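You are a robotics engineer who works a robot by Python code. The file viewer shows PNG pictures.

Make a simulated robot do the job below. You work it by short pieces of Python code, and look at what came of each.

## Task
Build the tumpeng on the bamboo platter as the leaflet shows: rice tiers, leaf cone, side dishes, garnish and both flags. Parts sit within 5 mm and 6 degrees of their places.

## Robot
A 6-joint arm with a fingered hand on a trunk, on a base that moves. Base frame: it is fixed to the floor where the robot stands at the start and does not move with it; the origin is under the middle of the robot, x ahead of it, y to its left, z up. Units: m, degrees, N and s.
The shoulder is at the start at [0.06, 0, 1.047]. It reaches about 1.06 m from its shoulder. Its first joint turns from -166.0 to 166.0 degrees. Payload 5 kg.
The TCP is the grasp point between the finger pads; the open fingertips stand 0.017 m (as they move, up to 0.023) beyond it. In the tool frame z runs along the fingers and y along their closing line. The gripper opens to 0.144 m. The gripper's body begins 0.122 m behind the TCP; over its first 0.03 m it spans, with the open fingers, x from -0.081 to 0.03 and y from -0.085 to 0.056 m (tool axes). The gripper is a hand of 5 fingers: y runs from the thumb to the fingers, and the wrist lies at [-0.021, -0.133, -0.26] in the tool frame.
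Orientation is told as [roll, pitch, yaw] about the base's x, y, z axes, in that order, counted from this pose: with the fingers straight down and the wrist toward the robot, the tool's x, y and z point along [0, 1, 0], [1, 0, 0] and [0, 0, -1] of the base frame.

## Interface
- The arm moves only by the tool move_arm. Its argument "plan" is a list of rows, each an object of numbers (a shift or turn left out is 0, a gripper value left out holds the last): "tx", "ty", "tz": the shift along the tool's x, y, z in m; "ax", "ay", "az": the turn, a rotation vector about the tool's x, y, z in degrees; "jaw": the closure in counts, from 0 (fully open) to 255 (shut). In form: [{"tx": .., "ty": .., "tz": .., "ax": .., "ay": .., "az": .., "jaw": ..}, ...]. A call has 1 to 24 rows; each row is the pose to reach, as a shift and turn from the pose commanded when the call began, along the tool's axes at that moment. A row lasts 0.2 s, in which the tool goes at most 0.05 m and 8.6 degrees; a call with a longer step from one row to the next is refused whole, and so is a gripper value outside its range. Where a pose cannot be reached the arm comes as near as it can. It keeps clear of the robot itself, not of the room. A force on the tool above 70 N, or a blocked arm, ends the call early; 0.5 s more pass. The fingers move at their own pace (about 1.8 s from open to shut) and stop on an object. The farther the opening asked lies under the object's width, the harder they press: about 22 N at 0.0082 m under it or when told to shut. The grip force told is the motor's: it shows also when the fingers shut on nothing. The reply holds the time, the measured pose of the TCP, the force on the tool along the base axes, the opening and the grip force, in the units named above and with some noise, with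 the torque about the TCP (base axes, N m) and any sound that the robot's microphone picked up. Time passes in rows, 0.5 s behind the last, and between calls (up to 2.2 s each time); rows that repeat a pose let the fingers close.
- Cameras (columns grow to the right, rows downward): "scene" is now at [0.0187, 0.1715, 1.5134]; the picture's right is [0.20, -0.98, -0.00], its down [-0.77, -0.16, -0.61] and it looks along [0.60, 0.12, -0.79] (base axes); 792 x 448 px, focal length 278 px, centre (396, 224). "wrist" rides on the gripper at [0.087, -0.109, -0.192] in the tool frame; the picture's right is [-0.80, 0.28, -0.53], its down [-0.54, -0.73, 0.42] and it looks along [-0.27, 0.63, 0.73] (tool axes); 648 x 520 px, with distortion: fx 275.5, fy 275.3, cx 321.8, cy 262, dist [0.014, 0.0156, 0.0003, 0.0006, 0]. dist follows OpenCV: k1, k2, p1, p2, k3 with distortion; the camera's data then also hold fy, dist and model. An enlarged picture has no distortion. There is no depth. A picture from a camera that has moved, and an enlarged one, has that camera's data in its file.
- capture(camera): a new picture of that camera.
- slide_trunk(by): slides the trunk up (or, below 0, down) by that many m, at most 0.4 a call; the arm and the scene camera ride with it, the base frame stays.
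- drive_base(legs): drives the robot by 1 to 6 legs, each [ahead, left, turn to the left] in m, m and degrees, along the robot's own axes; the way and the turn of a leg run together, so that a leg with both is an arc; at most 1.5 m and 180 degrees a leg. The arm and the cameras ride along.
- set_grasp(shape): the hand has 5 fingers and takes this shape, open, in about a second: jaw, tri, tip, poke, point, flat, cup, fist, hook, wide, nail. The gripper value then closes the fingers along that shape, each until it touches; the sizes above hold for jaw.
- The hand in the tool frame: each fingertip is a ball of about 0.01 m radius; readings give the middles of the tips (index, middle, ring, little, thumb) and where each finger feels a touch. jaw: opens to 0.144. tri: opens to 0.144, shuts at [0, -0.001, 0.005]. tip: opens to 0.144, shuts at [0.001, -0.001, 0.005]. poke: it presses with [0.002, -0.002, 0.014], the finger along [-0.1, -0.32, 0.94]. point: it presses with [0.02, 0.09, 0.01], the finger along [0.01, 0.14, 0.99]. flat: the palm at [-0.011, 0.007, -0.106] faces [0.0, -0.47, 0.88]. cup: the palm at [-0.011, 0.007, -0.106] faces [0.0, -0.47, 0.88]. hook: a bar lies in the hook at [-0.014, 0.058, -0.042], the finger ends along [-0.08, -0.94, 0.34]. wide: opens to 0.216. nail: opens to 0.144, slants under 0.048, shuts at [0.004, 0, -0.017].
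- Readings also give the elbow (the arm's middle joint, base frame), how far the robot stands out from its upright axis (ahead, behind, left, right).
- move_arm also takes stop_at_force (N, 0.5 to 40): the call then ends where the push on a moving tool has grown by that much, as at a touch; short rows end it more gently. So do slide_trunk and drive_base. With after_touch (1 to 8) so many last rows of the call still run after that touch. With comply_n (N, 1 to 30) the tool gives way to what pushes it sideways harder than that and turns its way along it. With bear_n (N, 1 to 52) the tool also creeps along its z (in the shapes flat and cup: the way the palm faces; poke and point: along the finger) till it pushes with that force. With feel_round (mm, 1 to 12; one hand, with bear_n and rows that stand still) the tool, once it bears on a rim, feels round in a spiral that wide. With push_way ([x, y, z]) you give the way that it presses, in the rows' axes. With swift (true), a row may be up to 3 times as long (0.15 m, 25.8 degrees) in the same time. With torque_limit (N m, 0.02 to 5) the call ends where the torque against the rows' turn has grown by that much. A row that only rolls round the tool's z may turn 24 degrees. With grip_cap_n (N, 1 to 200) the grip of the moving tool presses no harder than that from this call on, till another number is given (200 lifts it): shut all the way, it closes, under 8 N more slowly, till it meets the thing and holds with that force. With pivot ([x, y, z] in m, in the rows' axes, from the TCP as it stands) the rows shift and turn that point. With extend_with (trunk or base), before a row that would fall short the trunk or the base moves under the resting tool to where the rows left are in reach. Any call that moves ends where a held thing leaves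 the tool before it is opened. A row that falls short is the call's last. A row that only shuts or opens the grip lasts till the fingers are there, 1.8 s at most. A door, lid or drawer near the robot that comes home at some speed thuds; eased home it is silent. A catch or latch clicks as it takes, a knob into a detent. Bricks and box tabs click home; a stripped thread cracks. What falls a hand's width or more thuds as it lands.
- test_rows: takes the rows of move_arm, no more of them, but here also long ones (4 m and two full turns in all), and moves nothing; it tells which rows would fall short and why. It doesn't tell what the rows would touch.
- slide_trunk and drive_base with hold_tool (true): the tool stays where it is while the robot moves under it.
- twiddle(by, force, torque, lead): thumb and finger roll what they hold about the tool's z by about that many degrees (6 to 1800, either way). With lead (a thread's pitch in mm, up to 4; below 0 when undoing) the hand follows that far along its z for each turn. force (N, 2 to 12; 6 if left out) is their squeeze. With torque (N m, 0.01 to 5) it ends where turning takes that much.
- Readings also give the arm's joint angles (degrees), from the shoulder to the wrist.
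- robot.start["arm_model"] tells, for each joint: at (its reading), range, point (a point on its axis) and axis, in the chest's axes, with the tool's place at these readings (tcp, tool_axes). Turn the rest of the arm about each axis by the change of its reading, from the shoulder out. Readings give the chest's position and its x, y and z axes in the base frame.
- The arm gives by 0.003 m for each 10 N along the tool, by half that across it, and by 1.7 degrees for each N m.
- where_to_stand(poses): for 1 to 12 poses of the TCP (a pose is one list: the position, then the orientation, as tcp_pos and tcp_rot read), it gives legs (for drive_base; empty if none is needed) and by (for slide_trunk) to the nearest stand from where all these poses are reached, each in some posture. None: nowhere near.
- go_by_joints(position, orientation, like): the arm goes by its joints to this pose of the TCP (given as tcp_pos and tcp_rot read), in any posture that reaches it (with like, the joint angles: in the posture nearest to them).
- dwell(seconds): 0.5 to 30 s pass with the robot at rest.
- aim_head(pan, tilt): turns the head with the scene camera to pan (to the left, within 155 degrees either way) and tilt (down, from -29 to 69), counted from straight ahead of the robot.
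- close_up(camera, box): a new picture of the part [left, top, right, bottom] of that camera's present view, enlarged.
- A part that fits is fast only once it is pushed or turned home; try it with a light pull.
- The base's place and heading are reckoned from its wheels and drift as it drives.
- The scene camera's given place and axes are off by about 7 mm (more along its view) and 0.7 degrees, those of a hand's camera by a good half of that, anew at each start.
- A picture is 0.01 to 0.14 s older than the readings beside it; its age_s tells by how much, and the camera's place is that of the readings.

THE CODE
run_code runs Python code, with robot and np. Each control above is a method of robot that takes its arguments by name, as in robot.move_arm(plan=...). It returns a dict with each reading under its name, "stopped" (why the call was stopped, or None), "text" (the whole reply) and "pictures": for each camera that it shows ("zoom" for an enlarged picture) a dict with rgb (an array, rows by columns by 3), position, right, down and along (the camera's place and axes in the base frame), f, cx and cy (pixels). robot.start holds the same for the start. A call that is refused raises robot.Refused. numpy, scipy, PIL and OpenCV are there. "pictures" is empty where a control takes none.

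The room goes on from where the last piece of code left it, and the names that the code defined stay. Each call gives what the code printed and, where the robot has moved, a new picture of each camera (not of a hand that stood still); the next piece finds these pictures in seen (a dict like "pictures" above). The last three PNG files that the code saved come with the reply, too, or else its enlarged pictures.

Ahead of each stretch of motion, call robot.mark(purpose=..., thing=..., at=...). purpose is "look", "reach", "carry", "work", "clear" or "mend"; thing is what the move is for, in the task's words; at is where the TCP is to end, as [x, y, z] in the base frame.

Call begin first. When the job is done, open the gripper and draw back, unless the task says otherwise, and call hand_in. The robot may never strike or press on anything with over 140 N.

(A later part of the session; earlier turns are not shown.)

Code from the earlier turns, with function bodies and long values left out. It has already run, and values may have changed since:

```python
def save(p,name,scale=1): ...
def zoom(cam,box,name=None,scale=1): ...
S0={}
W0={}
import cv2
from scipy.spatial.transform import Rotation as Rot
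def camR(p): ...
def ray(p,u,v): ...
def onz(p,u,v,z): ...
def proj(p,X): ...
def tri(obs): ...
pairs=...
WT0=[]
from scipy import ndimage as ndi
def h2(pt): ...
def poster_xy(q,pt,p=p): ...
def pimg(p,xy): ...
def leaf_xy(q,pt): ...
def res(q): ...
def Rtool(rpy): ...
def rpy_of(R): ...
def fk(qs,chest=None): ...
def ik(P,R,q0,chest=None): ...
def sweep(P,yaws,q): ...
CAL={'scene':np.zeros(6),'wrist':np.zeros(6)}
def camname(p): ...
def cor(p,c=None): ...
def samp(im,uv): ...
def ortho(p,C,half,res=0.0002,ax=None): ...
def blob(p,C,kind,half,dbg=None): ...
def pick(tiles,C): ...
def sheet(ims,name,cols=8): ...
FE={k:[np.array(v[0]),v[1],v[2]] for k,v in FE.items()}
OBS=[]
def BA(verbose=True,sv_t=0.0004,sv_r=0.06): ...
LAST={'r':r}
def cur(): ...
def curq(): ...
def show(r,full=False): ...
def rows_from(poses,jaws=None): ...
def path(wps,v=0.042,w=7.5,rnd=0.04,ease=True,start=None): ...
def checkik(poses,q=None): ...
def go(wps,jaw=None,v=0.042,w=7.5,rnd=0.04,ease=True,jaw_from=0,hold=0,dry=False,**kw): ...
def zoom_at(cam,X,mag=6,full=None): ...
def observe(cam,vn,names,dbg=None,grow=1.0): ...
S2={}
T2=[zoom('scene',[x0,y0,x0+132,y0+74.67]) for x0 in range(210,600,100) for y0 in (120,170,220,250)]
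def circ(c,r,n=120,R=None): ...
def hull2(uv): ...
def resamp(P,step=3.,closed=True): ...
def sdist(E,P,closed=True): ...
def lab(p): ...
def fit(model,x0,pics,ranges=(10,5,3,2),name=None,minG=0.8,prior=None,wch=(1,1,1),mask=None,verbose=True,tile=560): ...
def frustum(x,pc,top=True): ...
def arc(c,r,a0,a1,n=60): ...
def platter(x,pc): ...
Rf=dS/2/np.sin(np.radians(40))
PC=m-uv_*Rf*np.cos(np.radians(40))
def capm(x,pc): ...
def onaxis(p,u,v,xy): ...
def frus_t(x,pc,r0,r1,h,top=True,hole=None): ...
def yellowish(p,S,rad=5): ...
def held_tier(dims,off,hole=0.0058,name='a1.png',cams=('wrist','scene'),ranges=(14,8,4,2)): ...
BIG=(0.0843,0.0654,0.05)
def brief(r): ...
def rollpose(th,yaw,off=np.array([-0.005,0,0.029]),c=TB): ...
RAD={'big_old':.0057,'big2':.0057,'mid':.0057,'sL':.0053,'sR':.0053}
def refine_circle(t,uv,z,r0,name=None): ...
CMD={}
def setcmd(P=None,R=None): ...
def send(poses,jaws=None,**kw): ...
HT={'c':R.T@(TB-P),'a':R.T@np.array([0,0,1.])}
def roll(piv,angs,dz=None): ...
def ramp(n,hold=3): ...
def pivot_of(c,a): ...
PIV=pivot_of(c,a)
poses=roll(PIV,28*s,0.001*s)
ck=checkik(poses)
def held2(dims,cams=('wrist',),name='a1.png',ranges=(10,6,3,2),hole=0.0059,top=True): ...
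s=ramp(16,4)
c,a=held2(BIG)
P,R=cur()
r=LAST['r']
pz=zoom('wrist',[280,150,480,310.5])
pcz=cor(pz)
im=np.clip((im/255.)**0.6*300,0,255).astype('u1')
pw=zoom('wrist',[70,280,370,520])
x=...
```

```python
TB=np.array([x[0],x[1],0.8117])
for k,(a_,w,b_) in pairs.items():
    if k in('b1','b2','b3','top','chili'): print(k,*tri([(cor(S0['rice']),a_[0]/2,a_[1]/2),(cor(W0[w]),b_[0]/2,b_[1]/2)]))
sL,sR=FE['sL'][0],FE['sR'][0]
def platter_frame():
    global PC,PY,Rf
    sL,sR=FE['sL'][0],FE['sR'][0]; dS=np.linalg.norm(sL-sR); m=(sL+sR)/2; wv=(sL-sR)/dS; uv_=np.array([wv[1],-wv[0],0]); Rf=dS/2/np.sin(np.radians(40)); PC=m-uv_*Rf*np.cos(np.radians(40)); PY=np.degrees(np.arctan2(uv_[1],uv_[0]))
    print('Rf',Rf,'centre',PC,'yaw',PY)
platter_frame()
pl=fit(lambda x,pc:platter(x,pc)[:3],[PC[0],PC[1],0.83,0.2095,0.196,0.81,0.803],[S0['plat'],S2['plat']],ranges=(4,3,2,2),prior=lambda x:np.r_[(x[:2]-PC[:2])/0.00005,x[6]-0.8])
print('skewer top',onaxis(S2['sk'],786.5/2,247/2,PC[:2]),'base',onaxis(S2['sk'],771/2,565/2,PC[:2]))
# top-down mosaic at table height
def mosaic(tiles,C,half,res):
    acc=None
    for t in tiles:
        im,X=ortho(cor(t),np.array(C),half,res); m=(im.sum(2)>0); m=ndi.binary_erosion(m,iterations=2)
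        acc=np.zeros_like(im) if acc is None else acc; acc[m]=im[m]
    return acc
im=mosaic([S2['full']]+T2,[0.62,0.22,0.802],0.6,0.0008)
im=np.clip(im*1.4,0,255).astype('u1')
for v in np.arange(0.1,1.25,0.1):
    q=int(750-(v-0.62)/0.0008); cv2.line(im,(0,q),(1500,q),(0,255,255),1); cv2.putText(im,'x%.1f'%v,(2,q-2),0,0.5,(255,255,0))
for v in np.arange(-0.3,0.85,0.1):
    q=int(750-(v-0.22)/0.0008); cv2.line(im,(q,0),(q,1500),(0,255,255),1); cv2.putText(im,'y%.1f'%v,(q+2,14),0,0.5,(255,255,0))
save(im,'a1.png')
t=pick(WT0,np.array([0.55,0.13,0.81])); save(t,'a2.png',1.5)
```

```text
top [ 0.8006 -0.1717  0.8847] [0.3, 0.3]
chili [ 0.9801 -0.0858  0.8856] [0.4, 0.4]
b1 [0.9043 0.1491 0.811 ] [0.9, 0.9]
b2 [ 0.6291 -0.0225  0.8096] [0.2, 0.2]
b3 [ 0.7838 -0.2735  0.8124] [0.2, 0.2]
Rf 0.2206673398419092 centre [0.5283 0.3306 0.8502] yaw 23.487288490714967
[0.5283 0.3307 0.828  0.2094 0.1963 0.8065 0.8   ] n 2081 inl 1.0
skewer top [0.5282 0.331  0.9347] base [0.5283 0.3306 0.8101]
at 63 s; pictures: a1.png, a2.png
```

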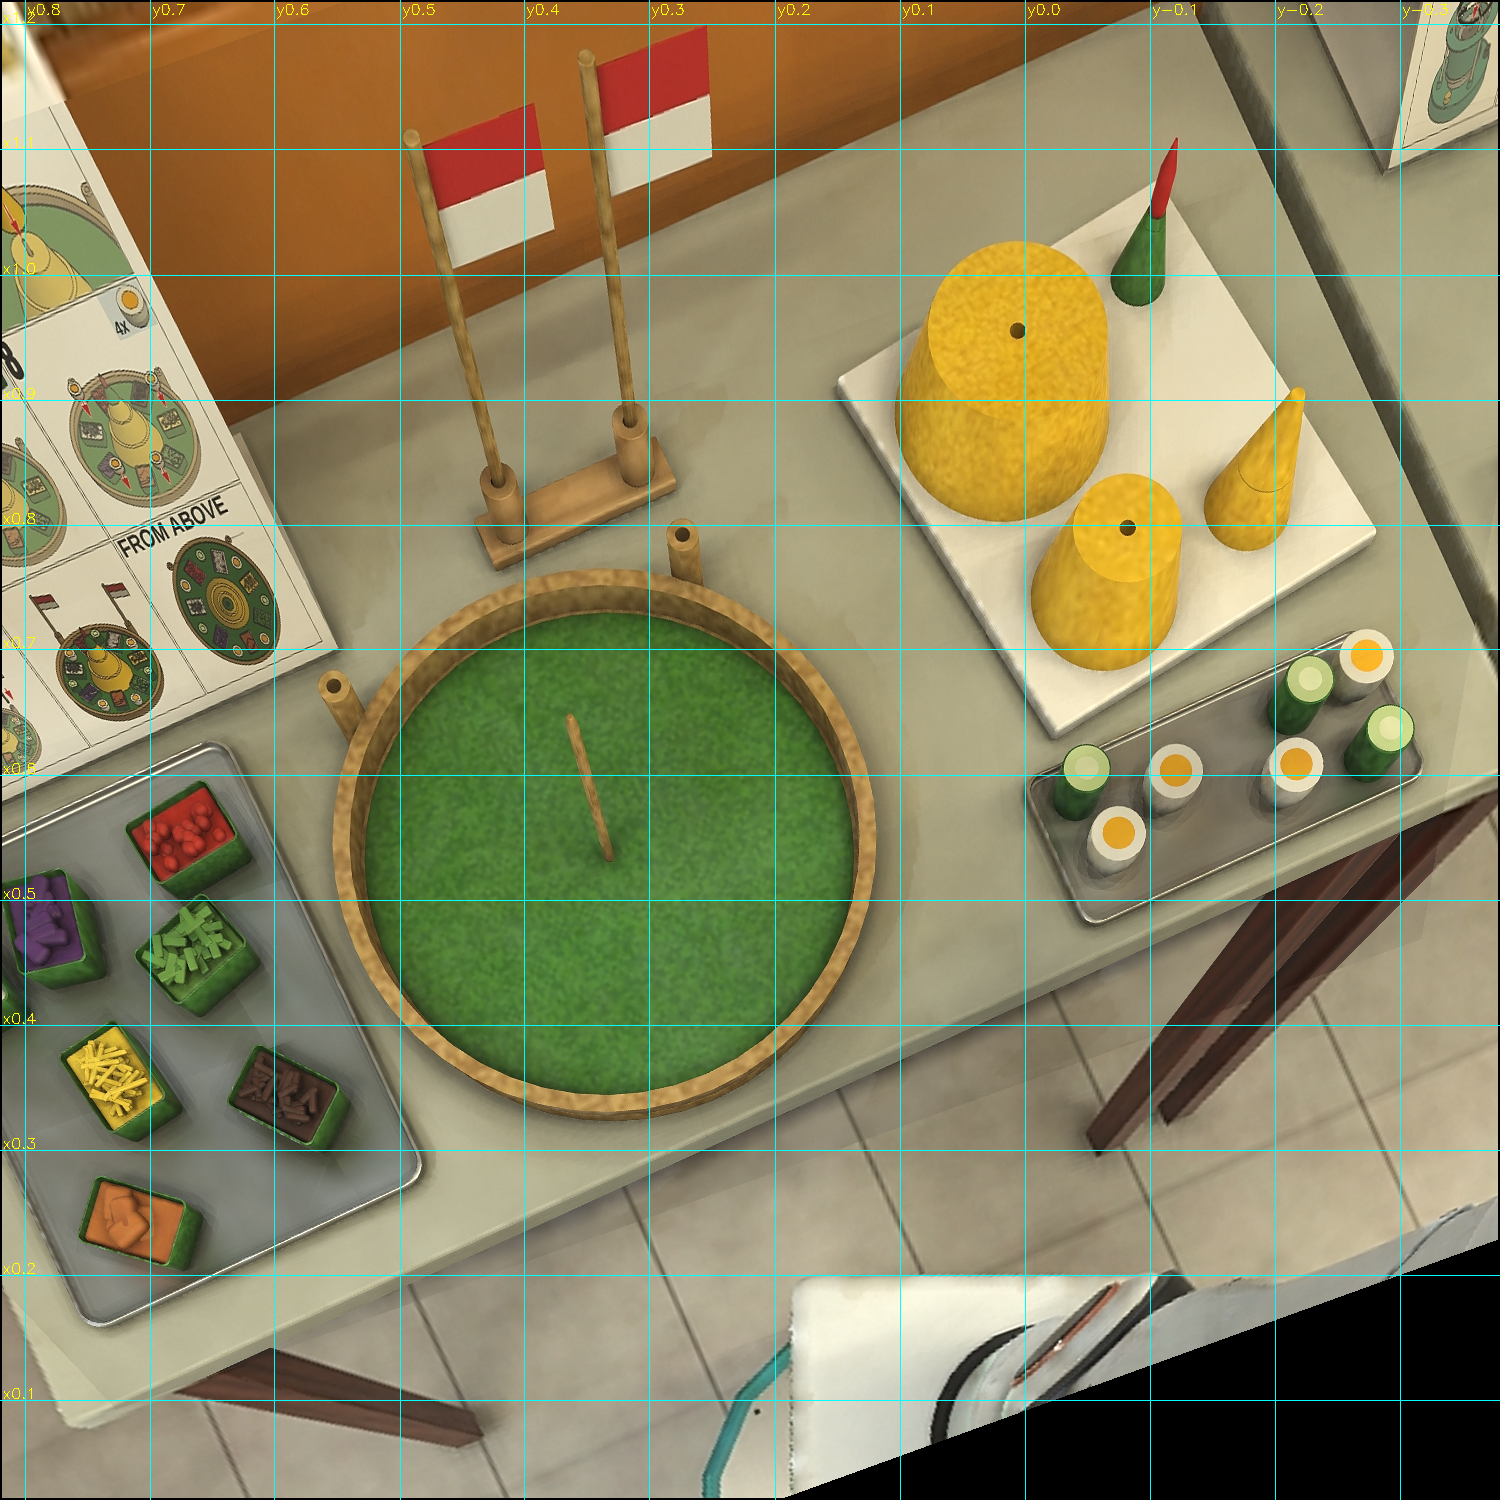

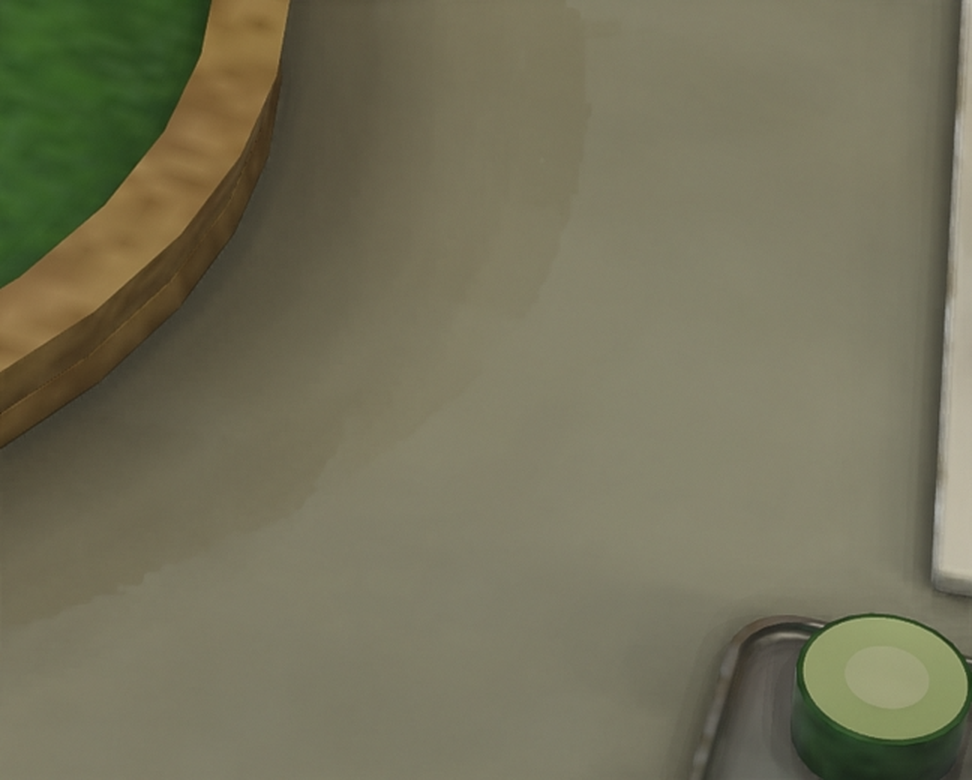

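```python
for nm,pic,u,v,xy in (('b2',W0['rice'],222,831,(0.6291,-0.0225)),('b3',W0['rice'],1097,969,(0.7838,-0.2735)),('b2s',S0['rice'],552,599,(0.6291,-0.0225))):
    print(nm,onaxis(pic,u/2,v/2,xy))
t=pick(WT0,np.array([0.55,0.13,0.81]))
def oncyl(p,u,v,c,r):
    o,d=ray(cor(p),u,v); oo=o[:2]-np.array(c[:2]); A=d[:2]@d[:2];B=2*oo@d[:2];Cc=oo@oo-r*r; tt=(-B-np.sqrt(B*B-4*A*Cc))/2/A; return o+tt*d
for u,v in ((0,373),(0,412),(0,447),(100,315),(100,349),(100,382)): print((u,v),oncyl(t,u/1.5,v/1.5,PC,0.2094))
def ez(az): return np.array([np.cos(np.radians(az)),np.sin(np.radians(az)),0])
def seq(q,A,B,n=10):
    out=[]
    for s_ in np.linspace(0,1,n)[1:]:
        X=np.array(A)*(1-s_)+np.array(B)*s_; q,e=ik(X[:3],Rtool(X[3:]),q); out.append((q.round(),round(e,1)))
    return q,out
q=curq()
W=[[0.823,0.058,0.918,0,-62,-31],[0.88,0.03,0.95,0,-20,-25],[0.90,0.026,0.9,0,0,-12],[0.90,0.026,0.845,0,2,-12],[0.83,0.085,0.845,0,2,-45],[0.76,0.12,0.86,0,20,-52],[0.66,0.175,0.865,0,0,-50],[0.68,0.15,0.95,0,20,-50],[0.76,0.06,0.93,0,65,-50],[0.68,0.15,0.85,0,65,-50],[0.68,0.15,0.98,0,92,-50],[0.548,0.308,0.98,0,92,-50],[0.548,0.308,0.88,0,92,-50]]
for A,B in zip(W[:-1],W[1:]):
    q,o=seq(q,A,B); print(B,o[-1],'minJ5',min(abs(a[0][4]) for a in o),'maxerr',max(a[1] for a in o))
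```

```text
b2 [ 0.6292 -0.0227  0.8013]
b3 [ 0.7835 -0.2748  0.8054]
b2s [ 0.6281 -0.0256  0.8032]
(0, 373) [0.5367 0.1214 0.8289]
(0, 412) [0.5336 0.1213 0.819 ]
(0, 447) [0.5308 0.1212 0.8098]
(100, 315) [0.5604 0.1237 0.8268]
(100, 349) [0.5577 0.1233 0.8183]
(100, 382) [0.555  0.1229 0.8097]
[0.88, 0.03, 0.95, 0, -20, -25] (array([ -9.,  37.,  81., -80.,  35.,  80.]), np.float64(0.0)) minJ5 35.0 maxerr 0.0
[0.9, 0.026, 0.9, 0, 0, -12] (array([ -3.,  52.,  54., -26.,  45.,  11.]), np.float64(0.0)) minJ5 32.0 maxerr 0.0
[0.9, 0.026, 0.845, 0, 2, -12] (array([ -2.,  56.,  53., -25.,  43.,  12.]), np.float64(0.0)) minJ5 43.0 maxerr 0.0
[0.83, 0.085, 0.845, 0, 2, -45] (array([-13.,  50.,  64., -55.,  61.,  62.]), np.float64(0.0)) minJ5 43.0 maxerr 0.0
[0.76, 0.12, 0.86, 0, 20, -52] (array([-11.,  46.,  66., -37.,  73.,  51.]), np.float64(0.0)) minJ5 63.0 maxerr 0.0
[0.66, 0.175, 0.865, 0, 0, -50] (array([-28.,  30.,  96., -63.,  65.,  88.]), np.float64(0.0)) minJ5 64.0 maxerr 0.0
[0.68, 0.15, 0.95, 0, 20, -50] (array([-16.,  29.,  81., -39.,  76.,  51.]), np.float64(0.0)) minJ5 65.0 maxerr 0.0
[0.76, 0.06, 0.93, 0, 65, -50] (array([  7.,  75.,  12., -33., 140.,  -5.]), np.float64(34.4)) minJ5 79.0 maxerr 34.4
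[0.68, 0.15, 0.85, 0, 65, -50] (array([  0.,  59.,  52., -13., 106.,  12.]), np.float64(0.0)) minJ5 106.0 maxerr 26.0
[0.68, 0.15, 0.98, 0, 92, -50] (array([  5.,  71.,  26., -32., 164., -20.]), np.float64(14.4)) minJ5 112.0 maxerr 14.4
[0.548, 0.308, 0.98, 0, 92, -50] (array([ -8.,  44.,  76.,   5., 117.,   8.]), np.float64(0.0)) minJ5 117.0 maxerr 2.8
[0.548, 0.308, 0.88, 0, 92, -50] (array([ -8.,  52.,  76.,  10., 108.,   7.]), np.float64(0.0)) minJ5 108.0 maxerr 0.0
at 63 s; pictures: none, as the robot has not moved
```

```python
def go(wps,jaw=None,v=0.042,w=7.5,rnd=0.04,ease=True,jaw_from=0,hold=0,dry=False,quiet=False,**kw):
    poses=path(wps,v,w,rnd,ease,start=(CMD['P'],CMD['R'])); poses+= [poses[-1]]*hold
    ck=checkik(poses)
    if dry or ck[0]>1:
        print('rows',len(poses),'ik',ck)
        if not dry: raise Exception('ik')
        return poses
    k=0
    while k<len(poses):
        n=len(poses)-k; n=n if n<=24 else int(np.ceil(n/np.ceil(n/24)))
        r=send(poses[k:k+n],[jaw if k+i>=jaw_from else None for i in range(n)],**kw); k+=n
        if r['stopped']: break
    if not quiet: show(r)
    return r
def rim(az,rho,z=0): return np.r_[PC[:2],0]+ez(az)*rho+[0,0,z]
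q=np.array([-28,30,96,-63,65,88.])
W=[[*rim(-68,.2,.865),0,0,-68],[*rim(-68,.24,.93),0,15,-68],[*rim(-68,.32,.9),0,45,-68],[*rim(-68,.32,.85),0,50,-68],[*rim(-68,.24,.85),0,65,-68],[*rim(-68,.22,.90),0,85,-68],[*rim(-68,.15,.98),0,92,-68],[*rim(-68,.03,.98),0,92,-68],[*rim(-68,.03,.88),0,92,-68]]
q,_=ik(np.array(W[0][:3]),Rtool(W[0][3:]),q)
for A,B in zip(W[:-1],W[1:]):
    q,o=seq(q,A,B); print(np.round(B,3),o[-1],'maxerr',max(a[1] for a in o))
YAW=-12; f_=ez(YAW); l_=ez(YAW+90)
G=TB+[0,0,0.031]+l_*0.003-f_*0.001
robot.mark(purpose='mend',thing='big rice tier',at=G.round(4).tolist())
go([([0.86,0.04,0.955],[0,-35,-28]),(G+[-0.005,0,0.085],[0,-3,-16]),(G+[0,0,0.04],[0,1,YAW]),(G,[0,1,YAW])],jaw=48,jaw_from=1,v=0.03,w=6,rnd=0.03)
P,R=cur(); HT={'c':R.T@(TB-P),'a':R.T@np.array([0,0,1.])}
c,a=held2(BIG); print(LAST['r']['fingertips'])
```

```text
[  0.618   0.108   0.93    0.     15.    -68.   ] (array([-17.,  20.,  97., -46.,  75.,  75.]), np.float64(0.0)) maxerr 0.0
[  0.648   0.034   0.9     0.     45.    -68.   ] (array([  6.,  32.,  84., -15.,  80.,  37.]), np.float64(0.0)) maxerr 0.0
[  0.648   0.034   0.85    0.     50.    -68.   ] (array([ 7., 38., 84., -9., 77., 33.]), np.float64(0.0)) maxerr 0.0
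[  0.618   0.108   0.85    0.     65.    -68.   ] (array([ 6., 40., 87.,  2., 83., 25.]), np.float64(0.0)) maxerr 0.0
[  0.611   0.127   0.9     0.     85.    -68.   ] (array([ 10.,  46.,  81.,   7., 104.,  11.]), np.float64(0.0)) maxerr 0.0
[  0.584   0.192   0.98    0.     92.    -68.   ] (array([  6.,  38.,  87.,  11., 109.,  12.]), np.float64(0.0)) maxerr 0.0
[  0.54    0.303   0.98    0.     92.    -68.   ] (array([-5., 31., 97., 23., 96., 20.]), np.float64(0.0)) maxerr 0.0
[  0.54    0.303   0.88    0.     92.    -68.   ] (array([-5., 41., 98., 29., 88., 15.]), np.float64(0.0)) maxerr 0.0
t 66.9 pos [0.9034, 0.0289, 0.8429] rot [0.0, 0.9, -12.1] F [0.3, -0.3, -0.1] T [-0.03, 0.02, 0.02] w 0.1759 gf 0.0 q [-2.6, 55.1, 0.0, 55.8, -25.5, 40.4, 14.1] stop None
   > joints allow a turn about the tool's z of: [40.0, -50.0]
bottom centre [0.9019 0.0222 0.812 ] tilt 0.2 in tool [-0.0069  0.0004  0.0309] axis dev (x,y) deg [ 0.1 -1.1] lowest z 0.8117
[[0.0076, 0.0964, -0.0065], [-0.0161, 0.0976, -0.005], [-0.0385, 0.0987, -0.01], [-0.0613, 0.0942, -0.0378], [-0.0005, -0.0974, -0.0073]]
at 67 s; pictures: scene, wrist, a1.png
```

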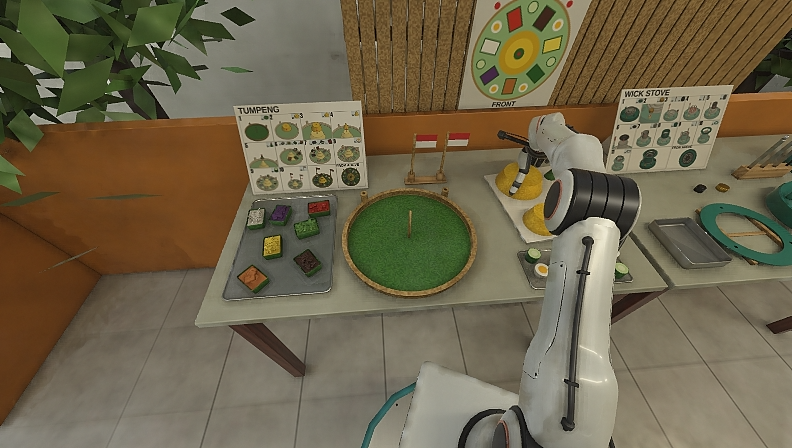

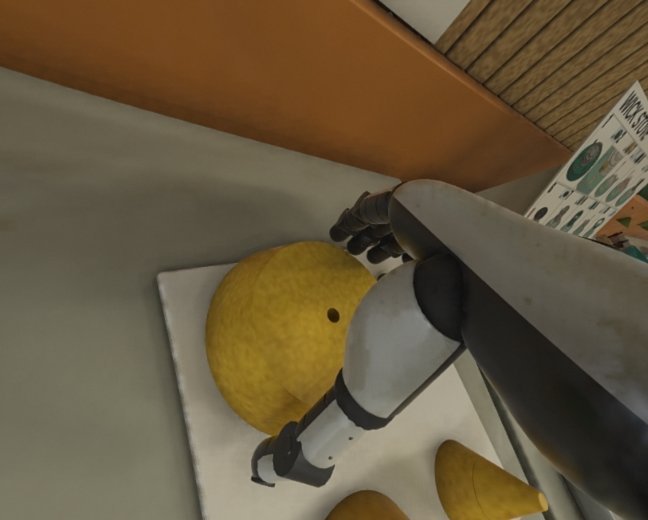

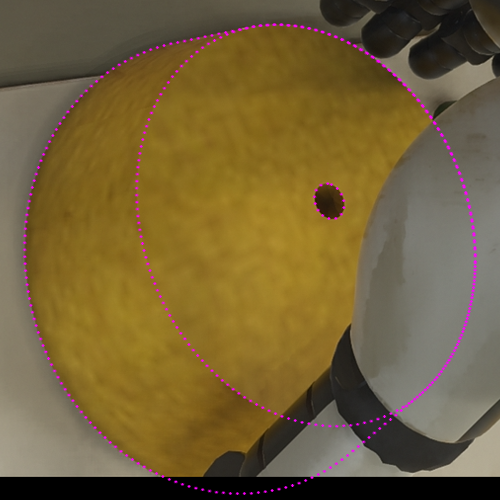

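```python
G2=CMD['P']-l_*0.002
r=brief(send([(G2,CMD['R']),(G2,CMD['R'])],[None,255]))
def rt(rho,tau,z=0): return np.r_[PC[:2],0]+ez(-58)*rho+ez(32)*tau+[0,0,z]
YAW=-56; f_=ez(YAW); l_=ez(YAW+90)
robot.mark(purpose='carry',thing='big rice tier',at=rim(-68,0.197,0.86).round(3).tolist())
Pn=rt(0.385,0.125,CMD['P'][2]+0.003)+l_*0.005
go([(Pn,[0,1,YAW])],v=0.008,w=3,hold=3,quiet=True); brief(LAST['r'])
c,a=held2(BIG)
```

```text
t 69.1 pos [0.9013, 0.0258, 0.8443] [-0.1, 0.7, -12.1] meanF None F [1.4, 0.9, 0.6] T [-0.01, -0.08, 0.01] w 0.1379 gf 8.0 None
   tips [[0.0091, 0.0818, 0.004], [-0.016, 0.0809, 0.0056], [-0.038, 0.0753, 0.0], [-0.0605, 0.0759, -0.0233], [0.0002, -0.0829, 0.0029]] 
   touch  [[0.0074, 0.0651, -0.0154], [-0.0142, 0.0724, 0.0086], -, -, [-0.0022, -0.0735, 0.0062]]
t 73.2 pos [0.8453, 0.0734, 0.8476] [0.3, 0.7, -55.7] meanF  [2.69, -1.66, 2.53] F [3.3, -1.6, 2.6] T [-0.21, -0.12, 0.11] w 0.1379 gf 22.1 None
   tips [[0.0086, 0.08, 0.0055], [-0.0155, 0.0788, 0.0063], [-0.0387, 0.0738, -0.0003], [-0.0607, 0.0739, -0.0239], [0.0012, -0.0806, 0.0035]] 
   touch  [[0.0077, 0.063, -0.0151], [-0.0141, 0.0719, 0.0083], [-0.0378, 0.0653, 0.0046], -, [-0.001, -0.071, 0.0036]]
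bottom centre [0.8431 0.0714 0.8126] tilt 0.1 in tool [-0.0031  0.0008  0.035 ] axis dev (x,y) deg [ 0.4 -0.8] lowest z 0.8124
at 73 s; pictures: scene, wrist, a1.png
```

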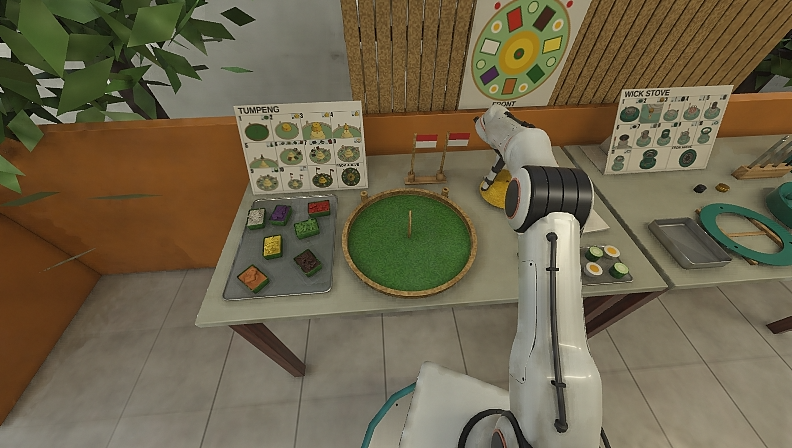

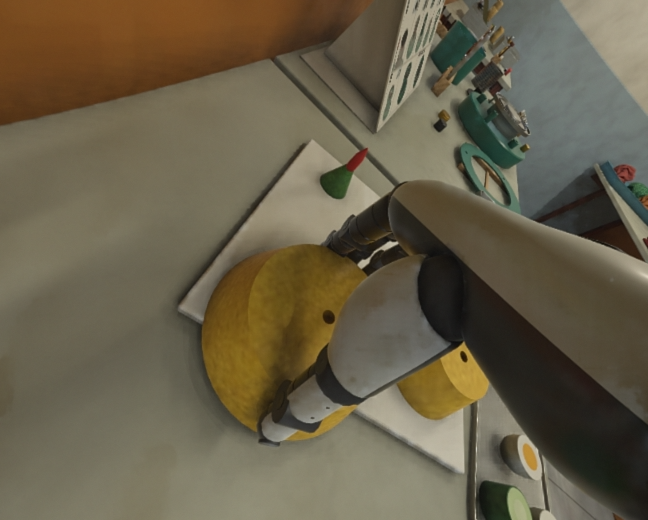

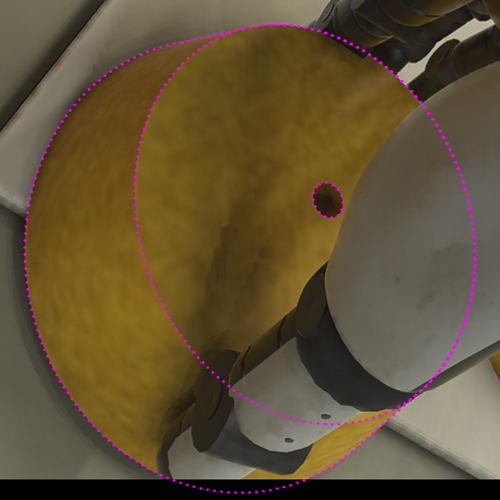

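```python
PIV=c+f_*0.0843
s=ramp(14)
poses=roll(PIV,-16*s,0.002*s)
poses=[(P+(-f_*0.015-l_*0.005)*k**2,R) for (P,R),k in zip(poses,s)]
print(checkik(poses))
r=brief(send(poses))
c,a=held2(BIG)
def rtc(X): d=X-PC; return np.array([d@ez(-58),d@ez(32),X[2]])
print(rtc(c),rtc(pivot_of(c,a)))
dbg=[];observe('wrist','w4',['mid','egg1','egg2','cuc1'],dbg); sheet(dbg,'a2.png',4)
```

```text
(np.float64(0.0), np.float64(2.1), np.float64(72.7), array([ -8.,  60.,  40., -44.,  85.,  44.]))
t 76.3 pos [0.8411, 0.0713, 0.8694] [0.0, 14.9, -56.1] meanF None F [0.8, -1.5, 0.9] T [-0.07, -0.06, -0.03] w 0.1305 gf 4.9 stopped in row 14: the held thing left the tool; the commanded pose is now the measured one
   tips [[0.0072, 0.069, 0.0079], [-0.0156, 0.0706, 0.0059], [-0.0386, 0.0704, 0.0001], [-0.0613, 0.0707, -0.0212], [-0.0001, -0.0693, 0.0061]] 
   touch  [[0.006, 0.0616, 0.0137], -, -, -, -]
bottom centre [0.8311 0.0786 0.834 ] tilt 19.2 in tool [-0.0042 -0.0021  0.0372] axis dev (x,y) deg [2.9 4.1] lowest z 0.8063
[0.3742 0.1233 0.834 ] [0.4525 0.138  0.8063]
w4 ['egg1', 'egg2', 'cuc1']
at 80 s; pictures: scene, wrist, a1.png, a2.png
```

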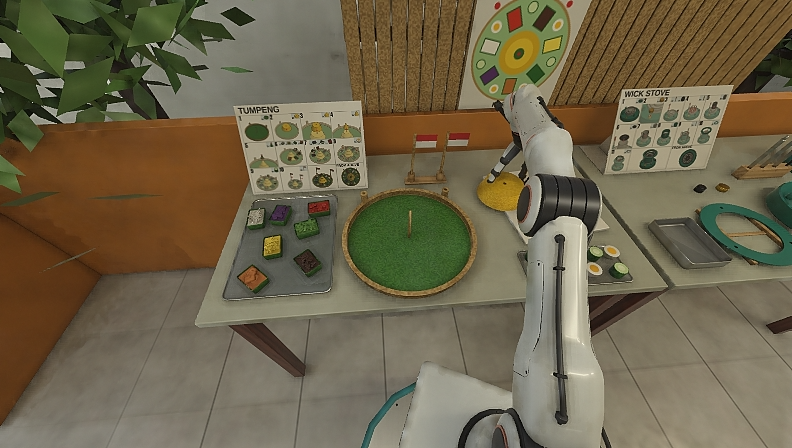

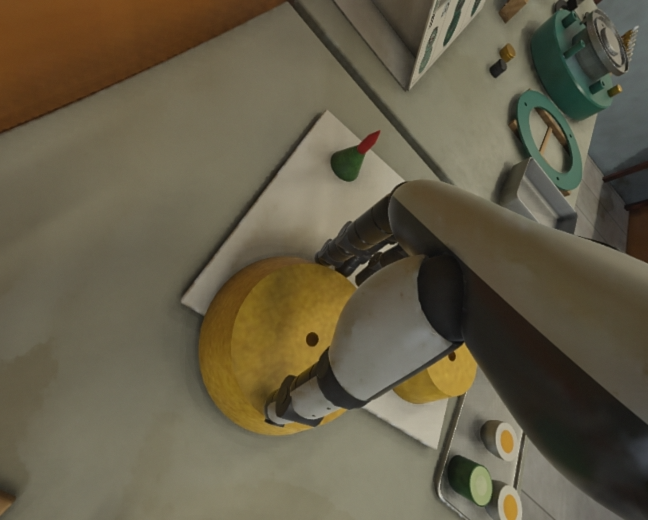

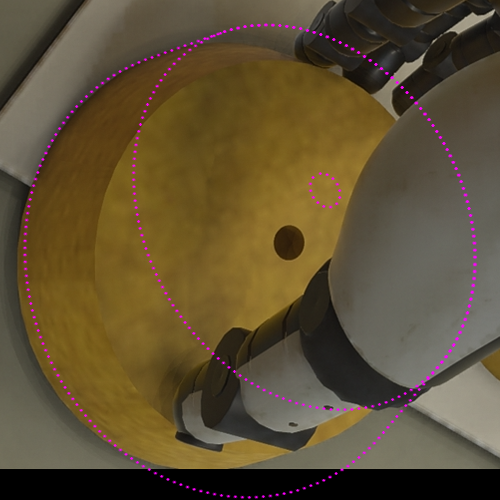

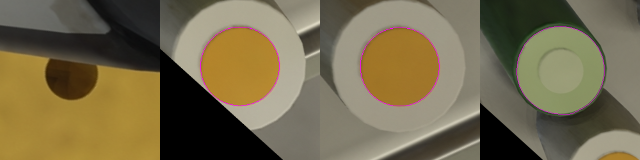

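```python
def locate_tier(c0,dims=BIG,cams=('wrist','scene'),ranges=(30,15,8,4,2),name='a1.png'):
    P,R=cur(); HT['c']=R.T@(np.array(c0)-P); HT['a']=R.T@np.array([0,0,1.])
    return held2(dims,cams=cams,ranges=ranges,name=name)
c,a=locate_tier([0.833,0.078,0.812])
print(rtc(c))
TB=np.r_[c[:2],0.812]
Rg=Rtool([0,7,YAW]); G=TB+[0,0,0.035]+l_*0.003+f_*0.003
robot.mark(purpose='mend',thing='big rice tier',at=G.round(4).tolist())
if abs(c[2]-0.812)<0.003:
    r=brief(send([(CMD['P'],CMD['R'])],[48]))
    go([(G,[0,7,YAW])],v=0.012,w=3)
    r=brief(send([(G,Rg)]*6,[255]*6))
```

```text
bottom centre [0.8294 0.079  0.8093] tilt 0.6 in tool [-0.0054  0.003   0.0614] axis dev (x,y) deg [ -0.6 -15.1] lowest z 0.8083
[0.373  0.122  0.8093]
t 84.8 pos [0.8407, 0.0717, 0.869] [0.0, 15.0, -56.1] meanF  [0.47, -0.53, 0.3] F [0.8, -0.4, 0.3] T [0.02, 0.02, 0.01] w 0.1753 gf 0.1 None
   tips [[0.0078, 0.0975, -0.0051], [-0.0149, 0.098, -0.0049], [-0.0387, 0.0975, -0.0084], [-0.0609, 0.0939, -0.0371], [-0.0017, -0.0981, -0.0076]] 
   touch None
t 86.4 pos [0.8336, 0.0791, 0.846] rot [0.3, 7.0, -56.0] F [0.6, 0.4, 0.2] T [-0.01, 0.01, -0.03] w 0.1749 gf 0.2 q [-12.0, 54.7, 0.0, 54.2, -51.8, 73.5, 60.3] stop None
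   > joints allow a turn about the tool's z of: [20.0, -120.0]
t 89.2 pos [0.8337, 0.0793, 0.8476] [0.3, 7.0, -55.7] meanF  [0.05, -0.18, 1.09] F [-1.1, -0.2, 3.0] T [-0.1, -0.05, 0.16] w 0.1349 gf 22.1 None
   tips [[0.0092, 0.0792, 0.0046], [-0.016, 0.0794, 0.0049], [-0.0394, 0.0737, 0.001], [-0.0601, 0.0699, -0.0209], [0.0002, -0.0796, 0.0043]] 
   touch  [[0.0063, 0.0732, 0.008], [-0.0151, 0.0726, 0.0088], [-0.0384, 0.067, 0.0041], -, [-0.0005, -0.0714, -0.0008]]
at 89 s; pictures: scene, wrist, a1.png
```

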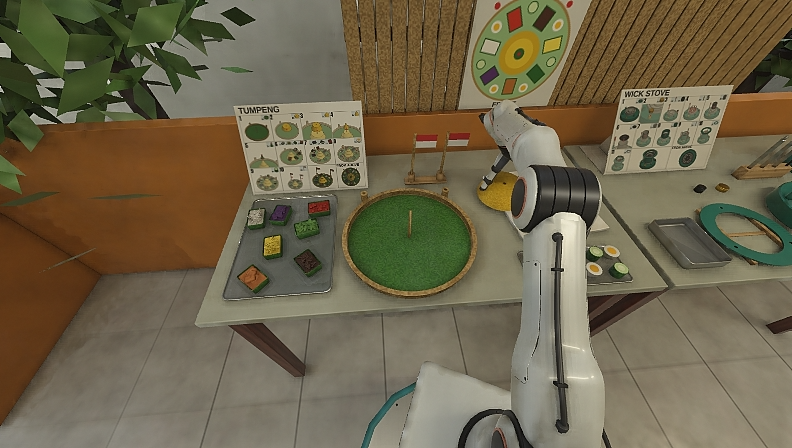

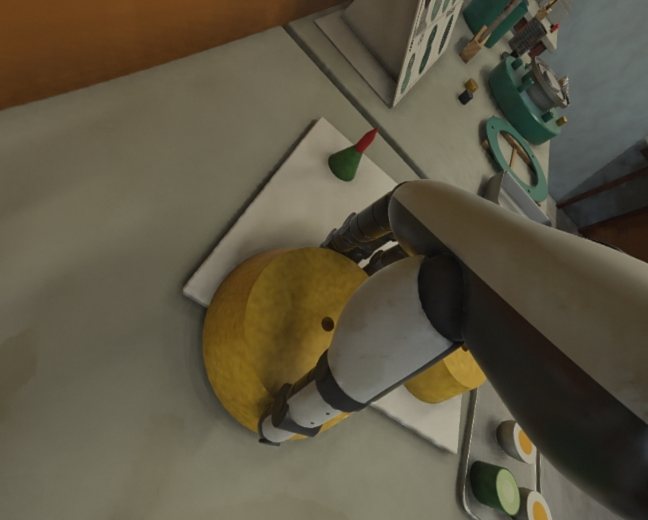

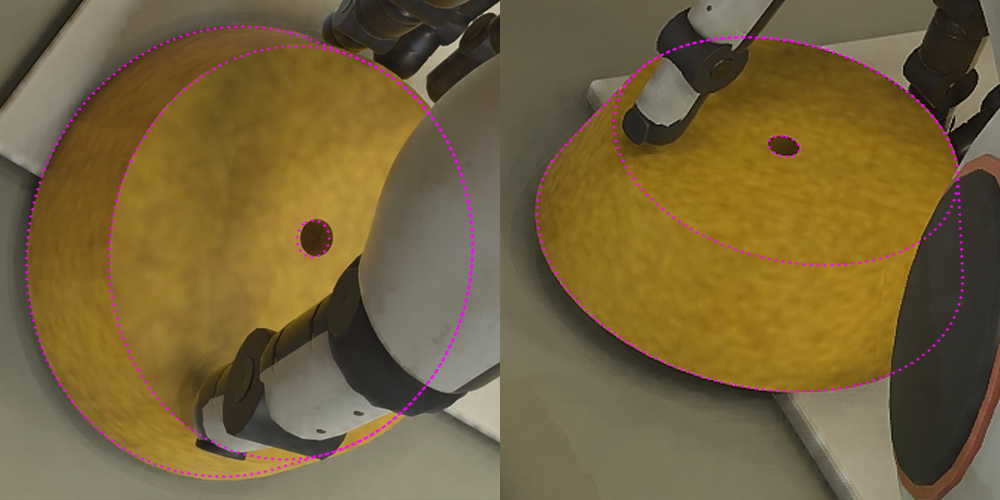

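```python
BA(False); print(CAL); platter_frame()
c,a=locate_tier(TB,cams=('wrist',),ranges=(12,6,3,2))
PIV=c+f_*0.0843
s=ramp(18)
poses=roll(PIV,-11*s,0.0*s)
print(checkik(poses))
r=brief(send(poses))
c,a=held2(BIG,cams=('wrist','scene'))
print(rtc(c),rtc(pivot_of(c,a)))
```

```text
{'scene': array([-0.0023,  0.0061, -0.004 , -0.0003, -0.001 ,  0.0036]), 'wrist': array([ 0.003 ,  0.0019,  0.0028, -0.0044,  0.0047,  0.0002])}
Rf 0.22065094387967799 centre [0.5287 0.3291 0.8485] yaw 23.449259759423867
bottom centre [0.8273 0.0793 0.8115] tilt 0.2 in tool [-0.0055  0.0008  0.0362] axis dev (x,y) deg [ 0.5 -7. ] lowest z 0.8112
(np.float64(0.0), np.float64(1.2), np.float64(74.3), array([ -7.,  61.,  39., -43.,  86.,  43.]))
t 93.5 pos [0.8393, 0.0717, 0.8603] [0.1, 16.7, -55.9] meanF  [-1.73, 0.5, 1.36] F [-1.2, 0.7, 0.4] T [-0.53, -0.41, -0.09] w 0.1371 gf 21.6 None
   tips [[0.0079, 0.079, 0.005], [-0.016, 0.0794, 0.0049], [-0.0393, 0.0722, 0.0008], [-0.0614, 0.0706, -0.0209], [-0.0007, -0.0802, 0.0042]] 
   touch  [[0.0049, 0.0724, 0.0089], [-0.0143, 0.0722, 0.0092], [-0.0382, 0.0651, 0.0043], -, [-0.0014, -0.0702, -0.0036]]
bottom centre [0.8278 0.0768 0.8258] tilt 9.8 in tool [-0.0067 -0.0003  0.0361] axis dev (x,y) deg [-1.3 -7. ] lowest z 0.8115
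[0.3725 0.12   0.8258] [0.4551 0.1114 0.8115]
at 94 s; pictures: scene, wrist, a1.png
```

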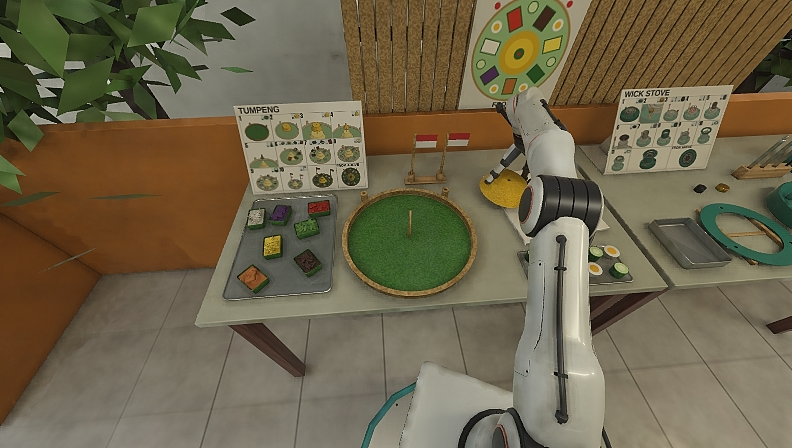

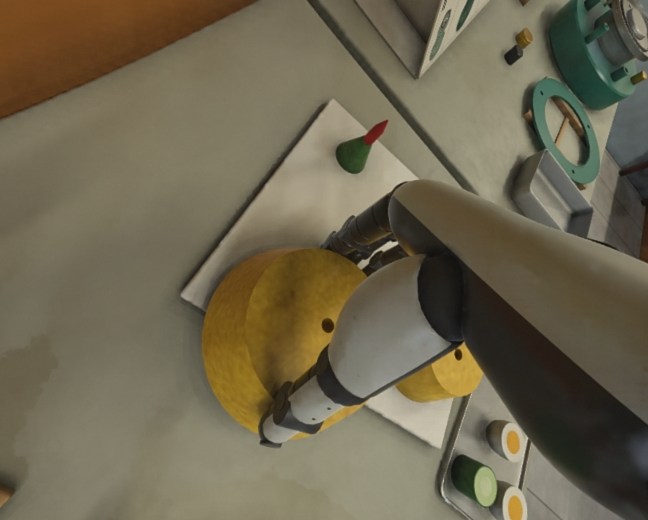

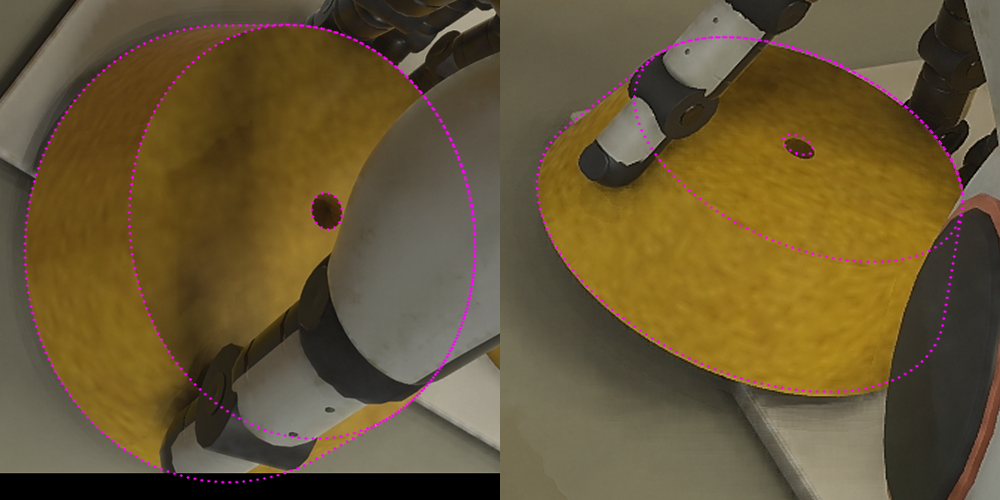

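```python
def rigid(piv0,piv1,dth,dyaw,ss,mid=None):
    out=[]
    l=CMD['R'][:,0]*[1,1,0]; l/=np.linalg.norm(l)
    for k in ss:
        Q=(Rot.from_rotvec([0,0,np.radians(dyaw*k)])*Rot.from_rotvec(l*np.radians(dth*k))).as_matrix()
        pv=piv0+(piv1-piv0)*k if mid is None else (1-k)**2*piv0+2*k*(1-k)*mid+k*k*piv1
        out.append((pv+Q@(CMD['P']-piv0),Q@CMD['R']))
    return out
PIV=pivot_of(c,a)
s=ramp(21)
poses=rigid(PIV,rt(0.368,0.048,PIV[2]),5.5,-1,s,mid=rt(0.395,0.10,PIV[2]))
print(checkik(poses))
r=brief(send(poses))
c,a=held2(BIG,cams=('wrist','scene'))
print(rtc(c),rtc(pivot_of(c,a)))
```

```text
(np.float64(0.0), np.float64(1.9), np.float64(73.9), array([-10.,  43.,  70., -35.,  74.,  52.]))
t 98.4 pos [0.7423, 0.108, 0.8685] [0.5, 22.2, -56.6] meanF  [3.22, 0.38, 1.95] F [2.7, -0.3, 1.3] T [-0.6, -0.59, 0.22] w 0.1367 gf 22.3 None
   tips [[0.009, 0.0785, 0.0057], [-0.0147, 0.078, 0.0043], [-0.0393, 0.0722, 0.0008], [-0.0614, 0.0706, -0.0209], [0.0004, -0.0797, 0.0041]] 
   touch  [[0.0065, 0.0732, 0.0089], [-0.0138, 0.0708, 0.0084], [-0.0371, 0.0648, 0.004], -, [-0.0007, -0.0696, -0.0041]]
bottom centre [0.7314 0.1162 0.832 ] tilt 15.1 in tool [-0.0049  0.0019  0.0386] axis dev (x,y) deg [-2.1 -7.4] lowest z 0.8101
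[0.288  0.0592 0.832 ] [0.3685 0.047  0.8101]
at 98 s; pictures: scene, wrist, a1.png
```

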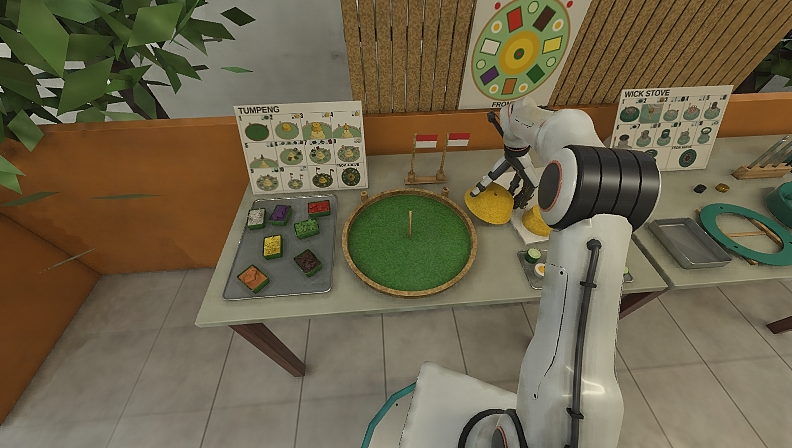

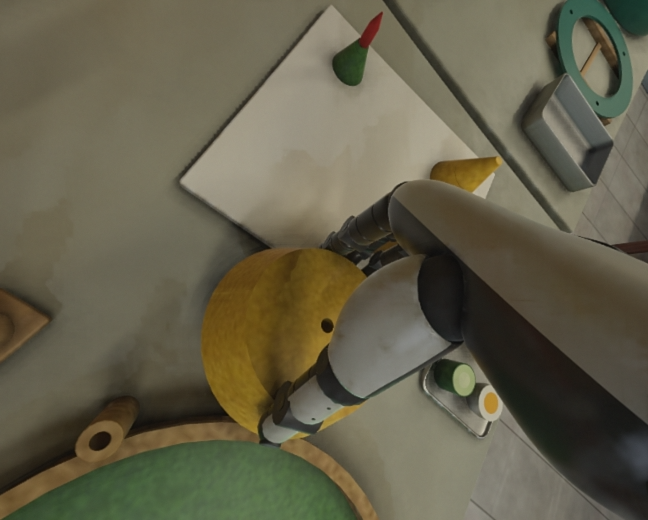

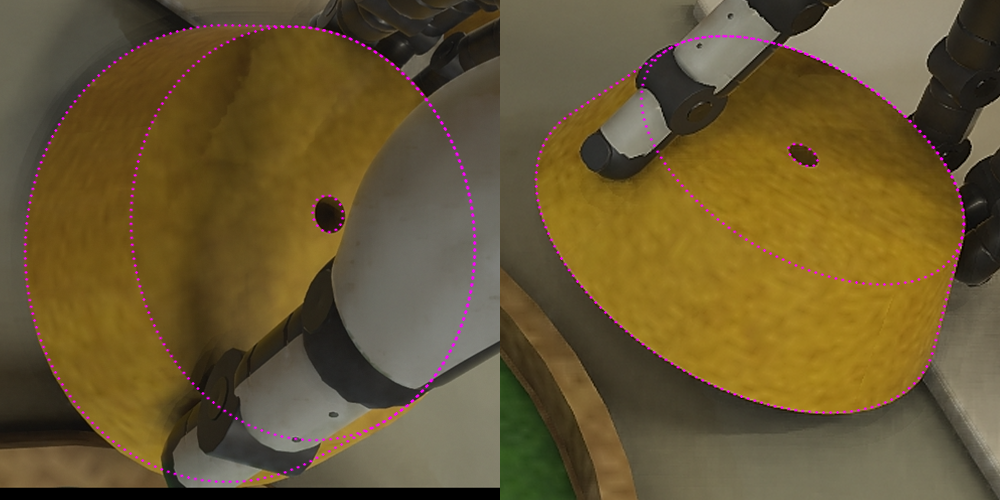

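```python
def observe2(cam,vn,names,ims=None):
    full=robot.capture(camera=cam)['pictures'][cam]; got=[]
    for k in names:
        C,kind,half=FE[k]
        d=np.linalg.norm(C-full['position']); mag=6 if cam=='scene' else float(np.clip(d/0.07,2,6))
        t=zoom_at(cam,C,mag,full)
        if t is None: continue
        o=blob(t,C,kind,half*1.3,ims)
        if o is None: continue
        uv=o[0]
        if kind=='dark': uv,_=refine_circle(t,uv,C[2],RAD.get(k,.0057))
        OBS.append((vn,k,t,uv)); got.append(k)
    print(vn,got)
ims=[];observe2('wrist','w5',['sR','cuc1','egg1'],ims); observe2('scene','s5',['sL','sR','cuc1'],ims); sheet(ims,'a2.png',6); BA(); platter_frame()
fw=cor(seen['wrist'])
print([rtc(onz(fw,u,v,0.8105)) for u,v in ((180,181),(268,245))])
c,a=held2(BIG,cams=('wrist',)); PIV=pivot_of(c,a); print(rtc(PIV))
```

```text
w5 ['sR', 'cuc1', 'egg1']
s5 ['sL', 'sR', 'cuc1']
cost 14.310766144143829 rms mm 0.04870364167196377
scene [-1.88  5.78 -4.3  -0.02 -0.09  0.18] [1.3  0.96 1.17 0.06 0.06 0.08]
wrist [ 2.79  1.55  3.02 -0.23  0.28 -0.03] [1.1  0.71 0.99 0.08 0.09 0.07]
  s0 [ 0.01 -0.2   0.08  0.02 -0.   -0.  ]
  s1 [-0.11  0.25  0.17 -0.03 -0.01  0.01]
  s2 [ 0.04 -0.03 -0.09  0.    0.   -0.  ]
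  s3 [ 0.04  0.   -0.03  0.    0.   -0.  ]
  s5 [-0.    0.01 -0.14  0.    0.01 -0.  ]
  w0 [ 0.06  0.22 -0.09 -0.05  0.03  0.01]
  w1 [ 0.21 -0.18 -0.3   0.02  0.02 -0.01]
  w2 [-0.26 -0.08  0.03  0.01 -0.02  0.  ]
  w3 [-0.05 -0.15  0.39  0.04 -0.02  0.03]
  w4 [ 0.21  0.42 -0.43 -0.1   0.06  0.01]
  w5 [-0.12 -0.2   0.42  0.07 -0.06 -0.04]
big2 [0.878  0.019  0.8602] [0.7 0.7 1.4]
big_old [0.8769 0.019  0.8603] [0.7 0.7 1.4]
cuc1 [ 0.5809 -0.0413  0.8308] [0.6 0.7 1.3]
cuc2 [ 0.6492 -0.2125  0.8308] [0.7 0.7 1.4]
cuc3 [ 0.6114 -0.2741  0.8308] [0.8 0.7 1.4]
egg1 [ 0.5329 -0.0665  0.8288] [0.6 0.8 1.3]
egg2 [ 0.5808 -0.1105  0.8287] [0.6 0.7 1.4]
egg3 [ 0.5856 -0.2031  0.8288] [0.7 0.7 1.4]
egg4 [ 0.6691 -0.2572  0.8288] [0.8 0.7 1.4]
mid [ 0.7325 -0.0615  0.8603] [0.6 0.7 1.4]
sL [0.6277 0.5269 0.8481] [1.  1.3 1.4]
sR [0.7409 0.2665 0.8481] [0.7 0.9 1.4]
skt [0.5279 0.3292 0.9343] [13.1  3.8 14.7]
Rf 0.22085435605160705 centre [0.5291 0.3293 0.8481] yaw 23.486535264380326
[array([0.3503, 0.2237, 0.8105]), array([0.3473, 0.1253, 0.8105])]
bottom centre [0.7316 0.1165 0.8344] tilt 15.5 in tool [-0.0046  0.0008  0.0365] axis dev (x,y) deg [-1.9 -6.9] lowest z 0.8119
[0.3683 0.0484 0.8119]
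at 98 s; pictures: a2.png, a1.png
```

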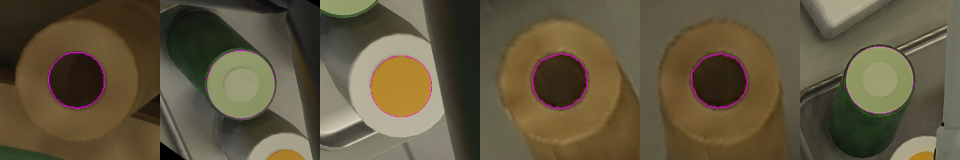

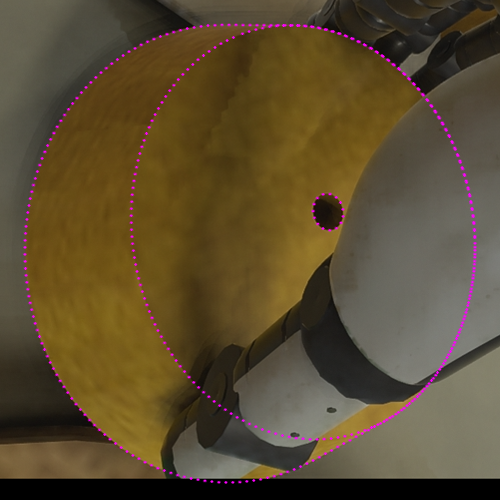

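```python
s=ramp(20)
rho=0.3683-0.040*s; dz=-0.0098*np.clip((0.359-rho)/0.014,0,1)
poses=rigid(PIV,PIV-ez(-58)*0.040-ez(32)*0.012,1.0,-1,s)
poses=[(P+[0,0,z],R) for (P,R),z in zip(poses,dz)]
r=brief(send(poses))
c,a=held2(BIG,cams=('wrist','scene'))
print(rtc(c),rtc(pivot_of(c,a)))
```

```text
t 103.2 pos [0.719, 0.1305, 0.8669] [0.5, 21.0, -57.3] meanF  [6.24, -7.59, 11.75] F [6.6, -6.8, 12.0] T [-1.7, -0.92, 0.19] w 0.1385 gf 21.8 None
   tips [[0.009, 0.0804, 0.005], [-0.015, 0.0803, 0.005], [-0.0394, 0.0726, 0.0007], [-0.0614, 0.0706, -0.0209], [0.0004, -0.0777, 0.0029]] 
   touch  [[0.0061, 0.0746, 0.0078], [-0.014, 0.0745, 0.0091], [-0.0381, 0.0664, 0.0037], -, [-0.0004, -0.0694, 0.0002]]
bottom centre [0.7081 0.1386 0.8292] tilt 12.8 in tool [-0.0052  0.0016  0.0397] axis dev (x,y) deg [-2.8 -8.6] lowest z 0.8104
[0.2565 0.0507 0.8292] [0.3362 0.0305 0.8104]
at 103 s; pictures: scene, wrist, a1.png
```

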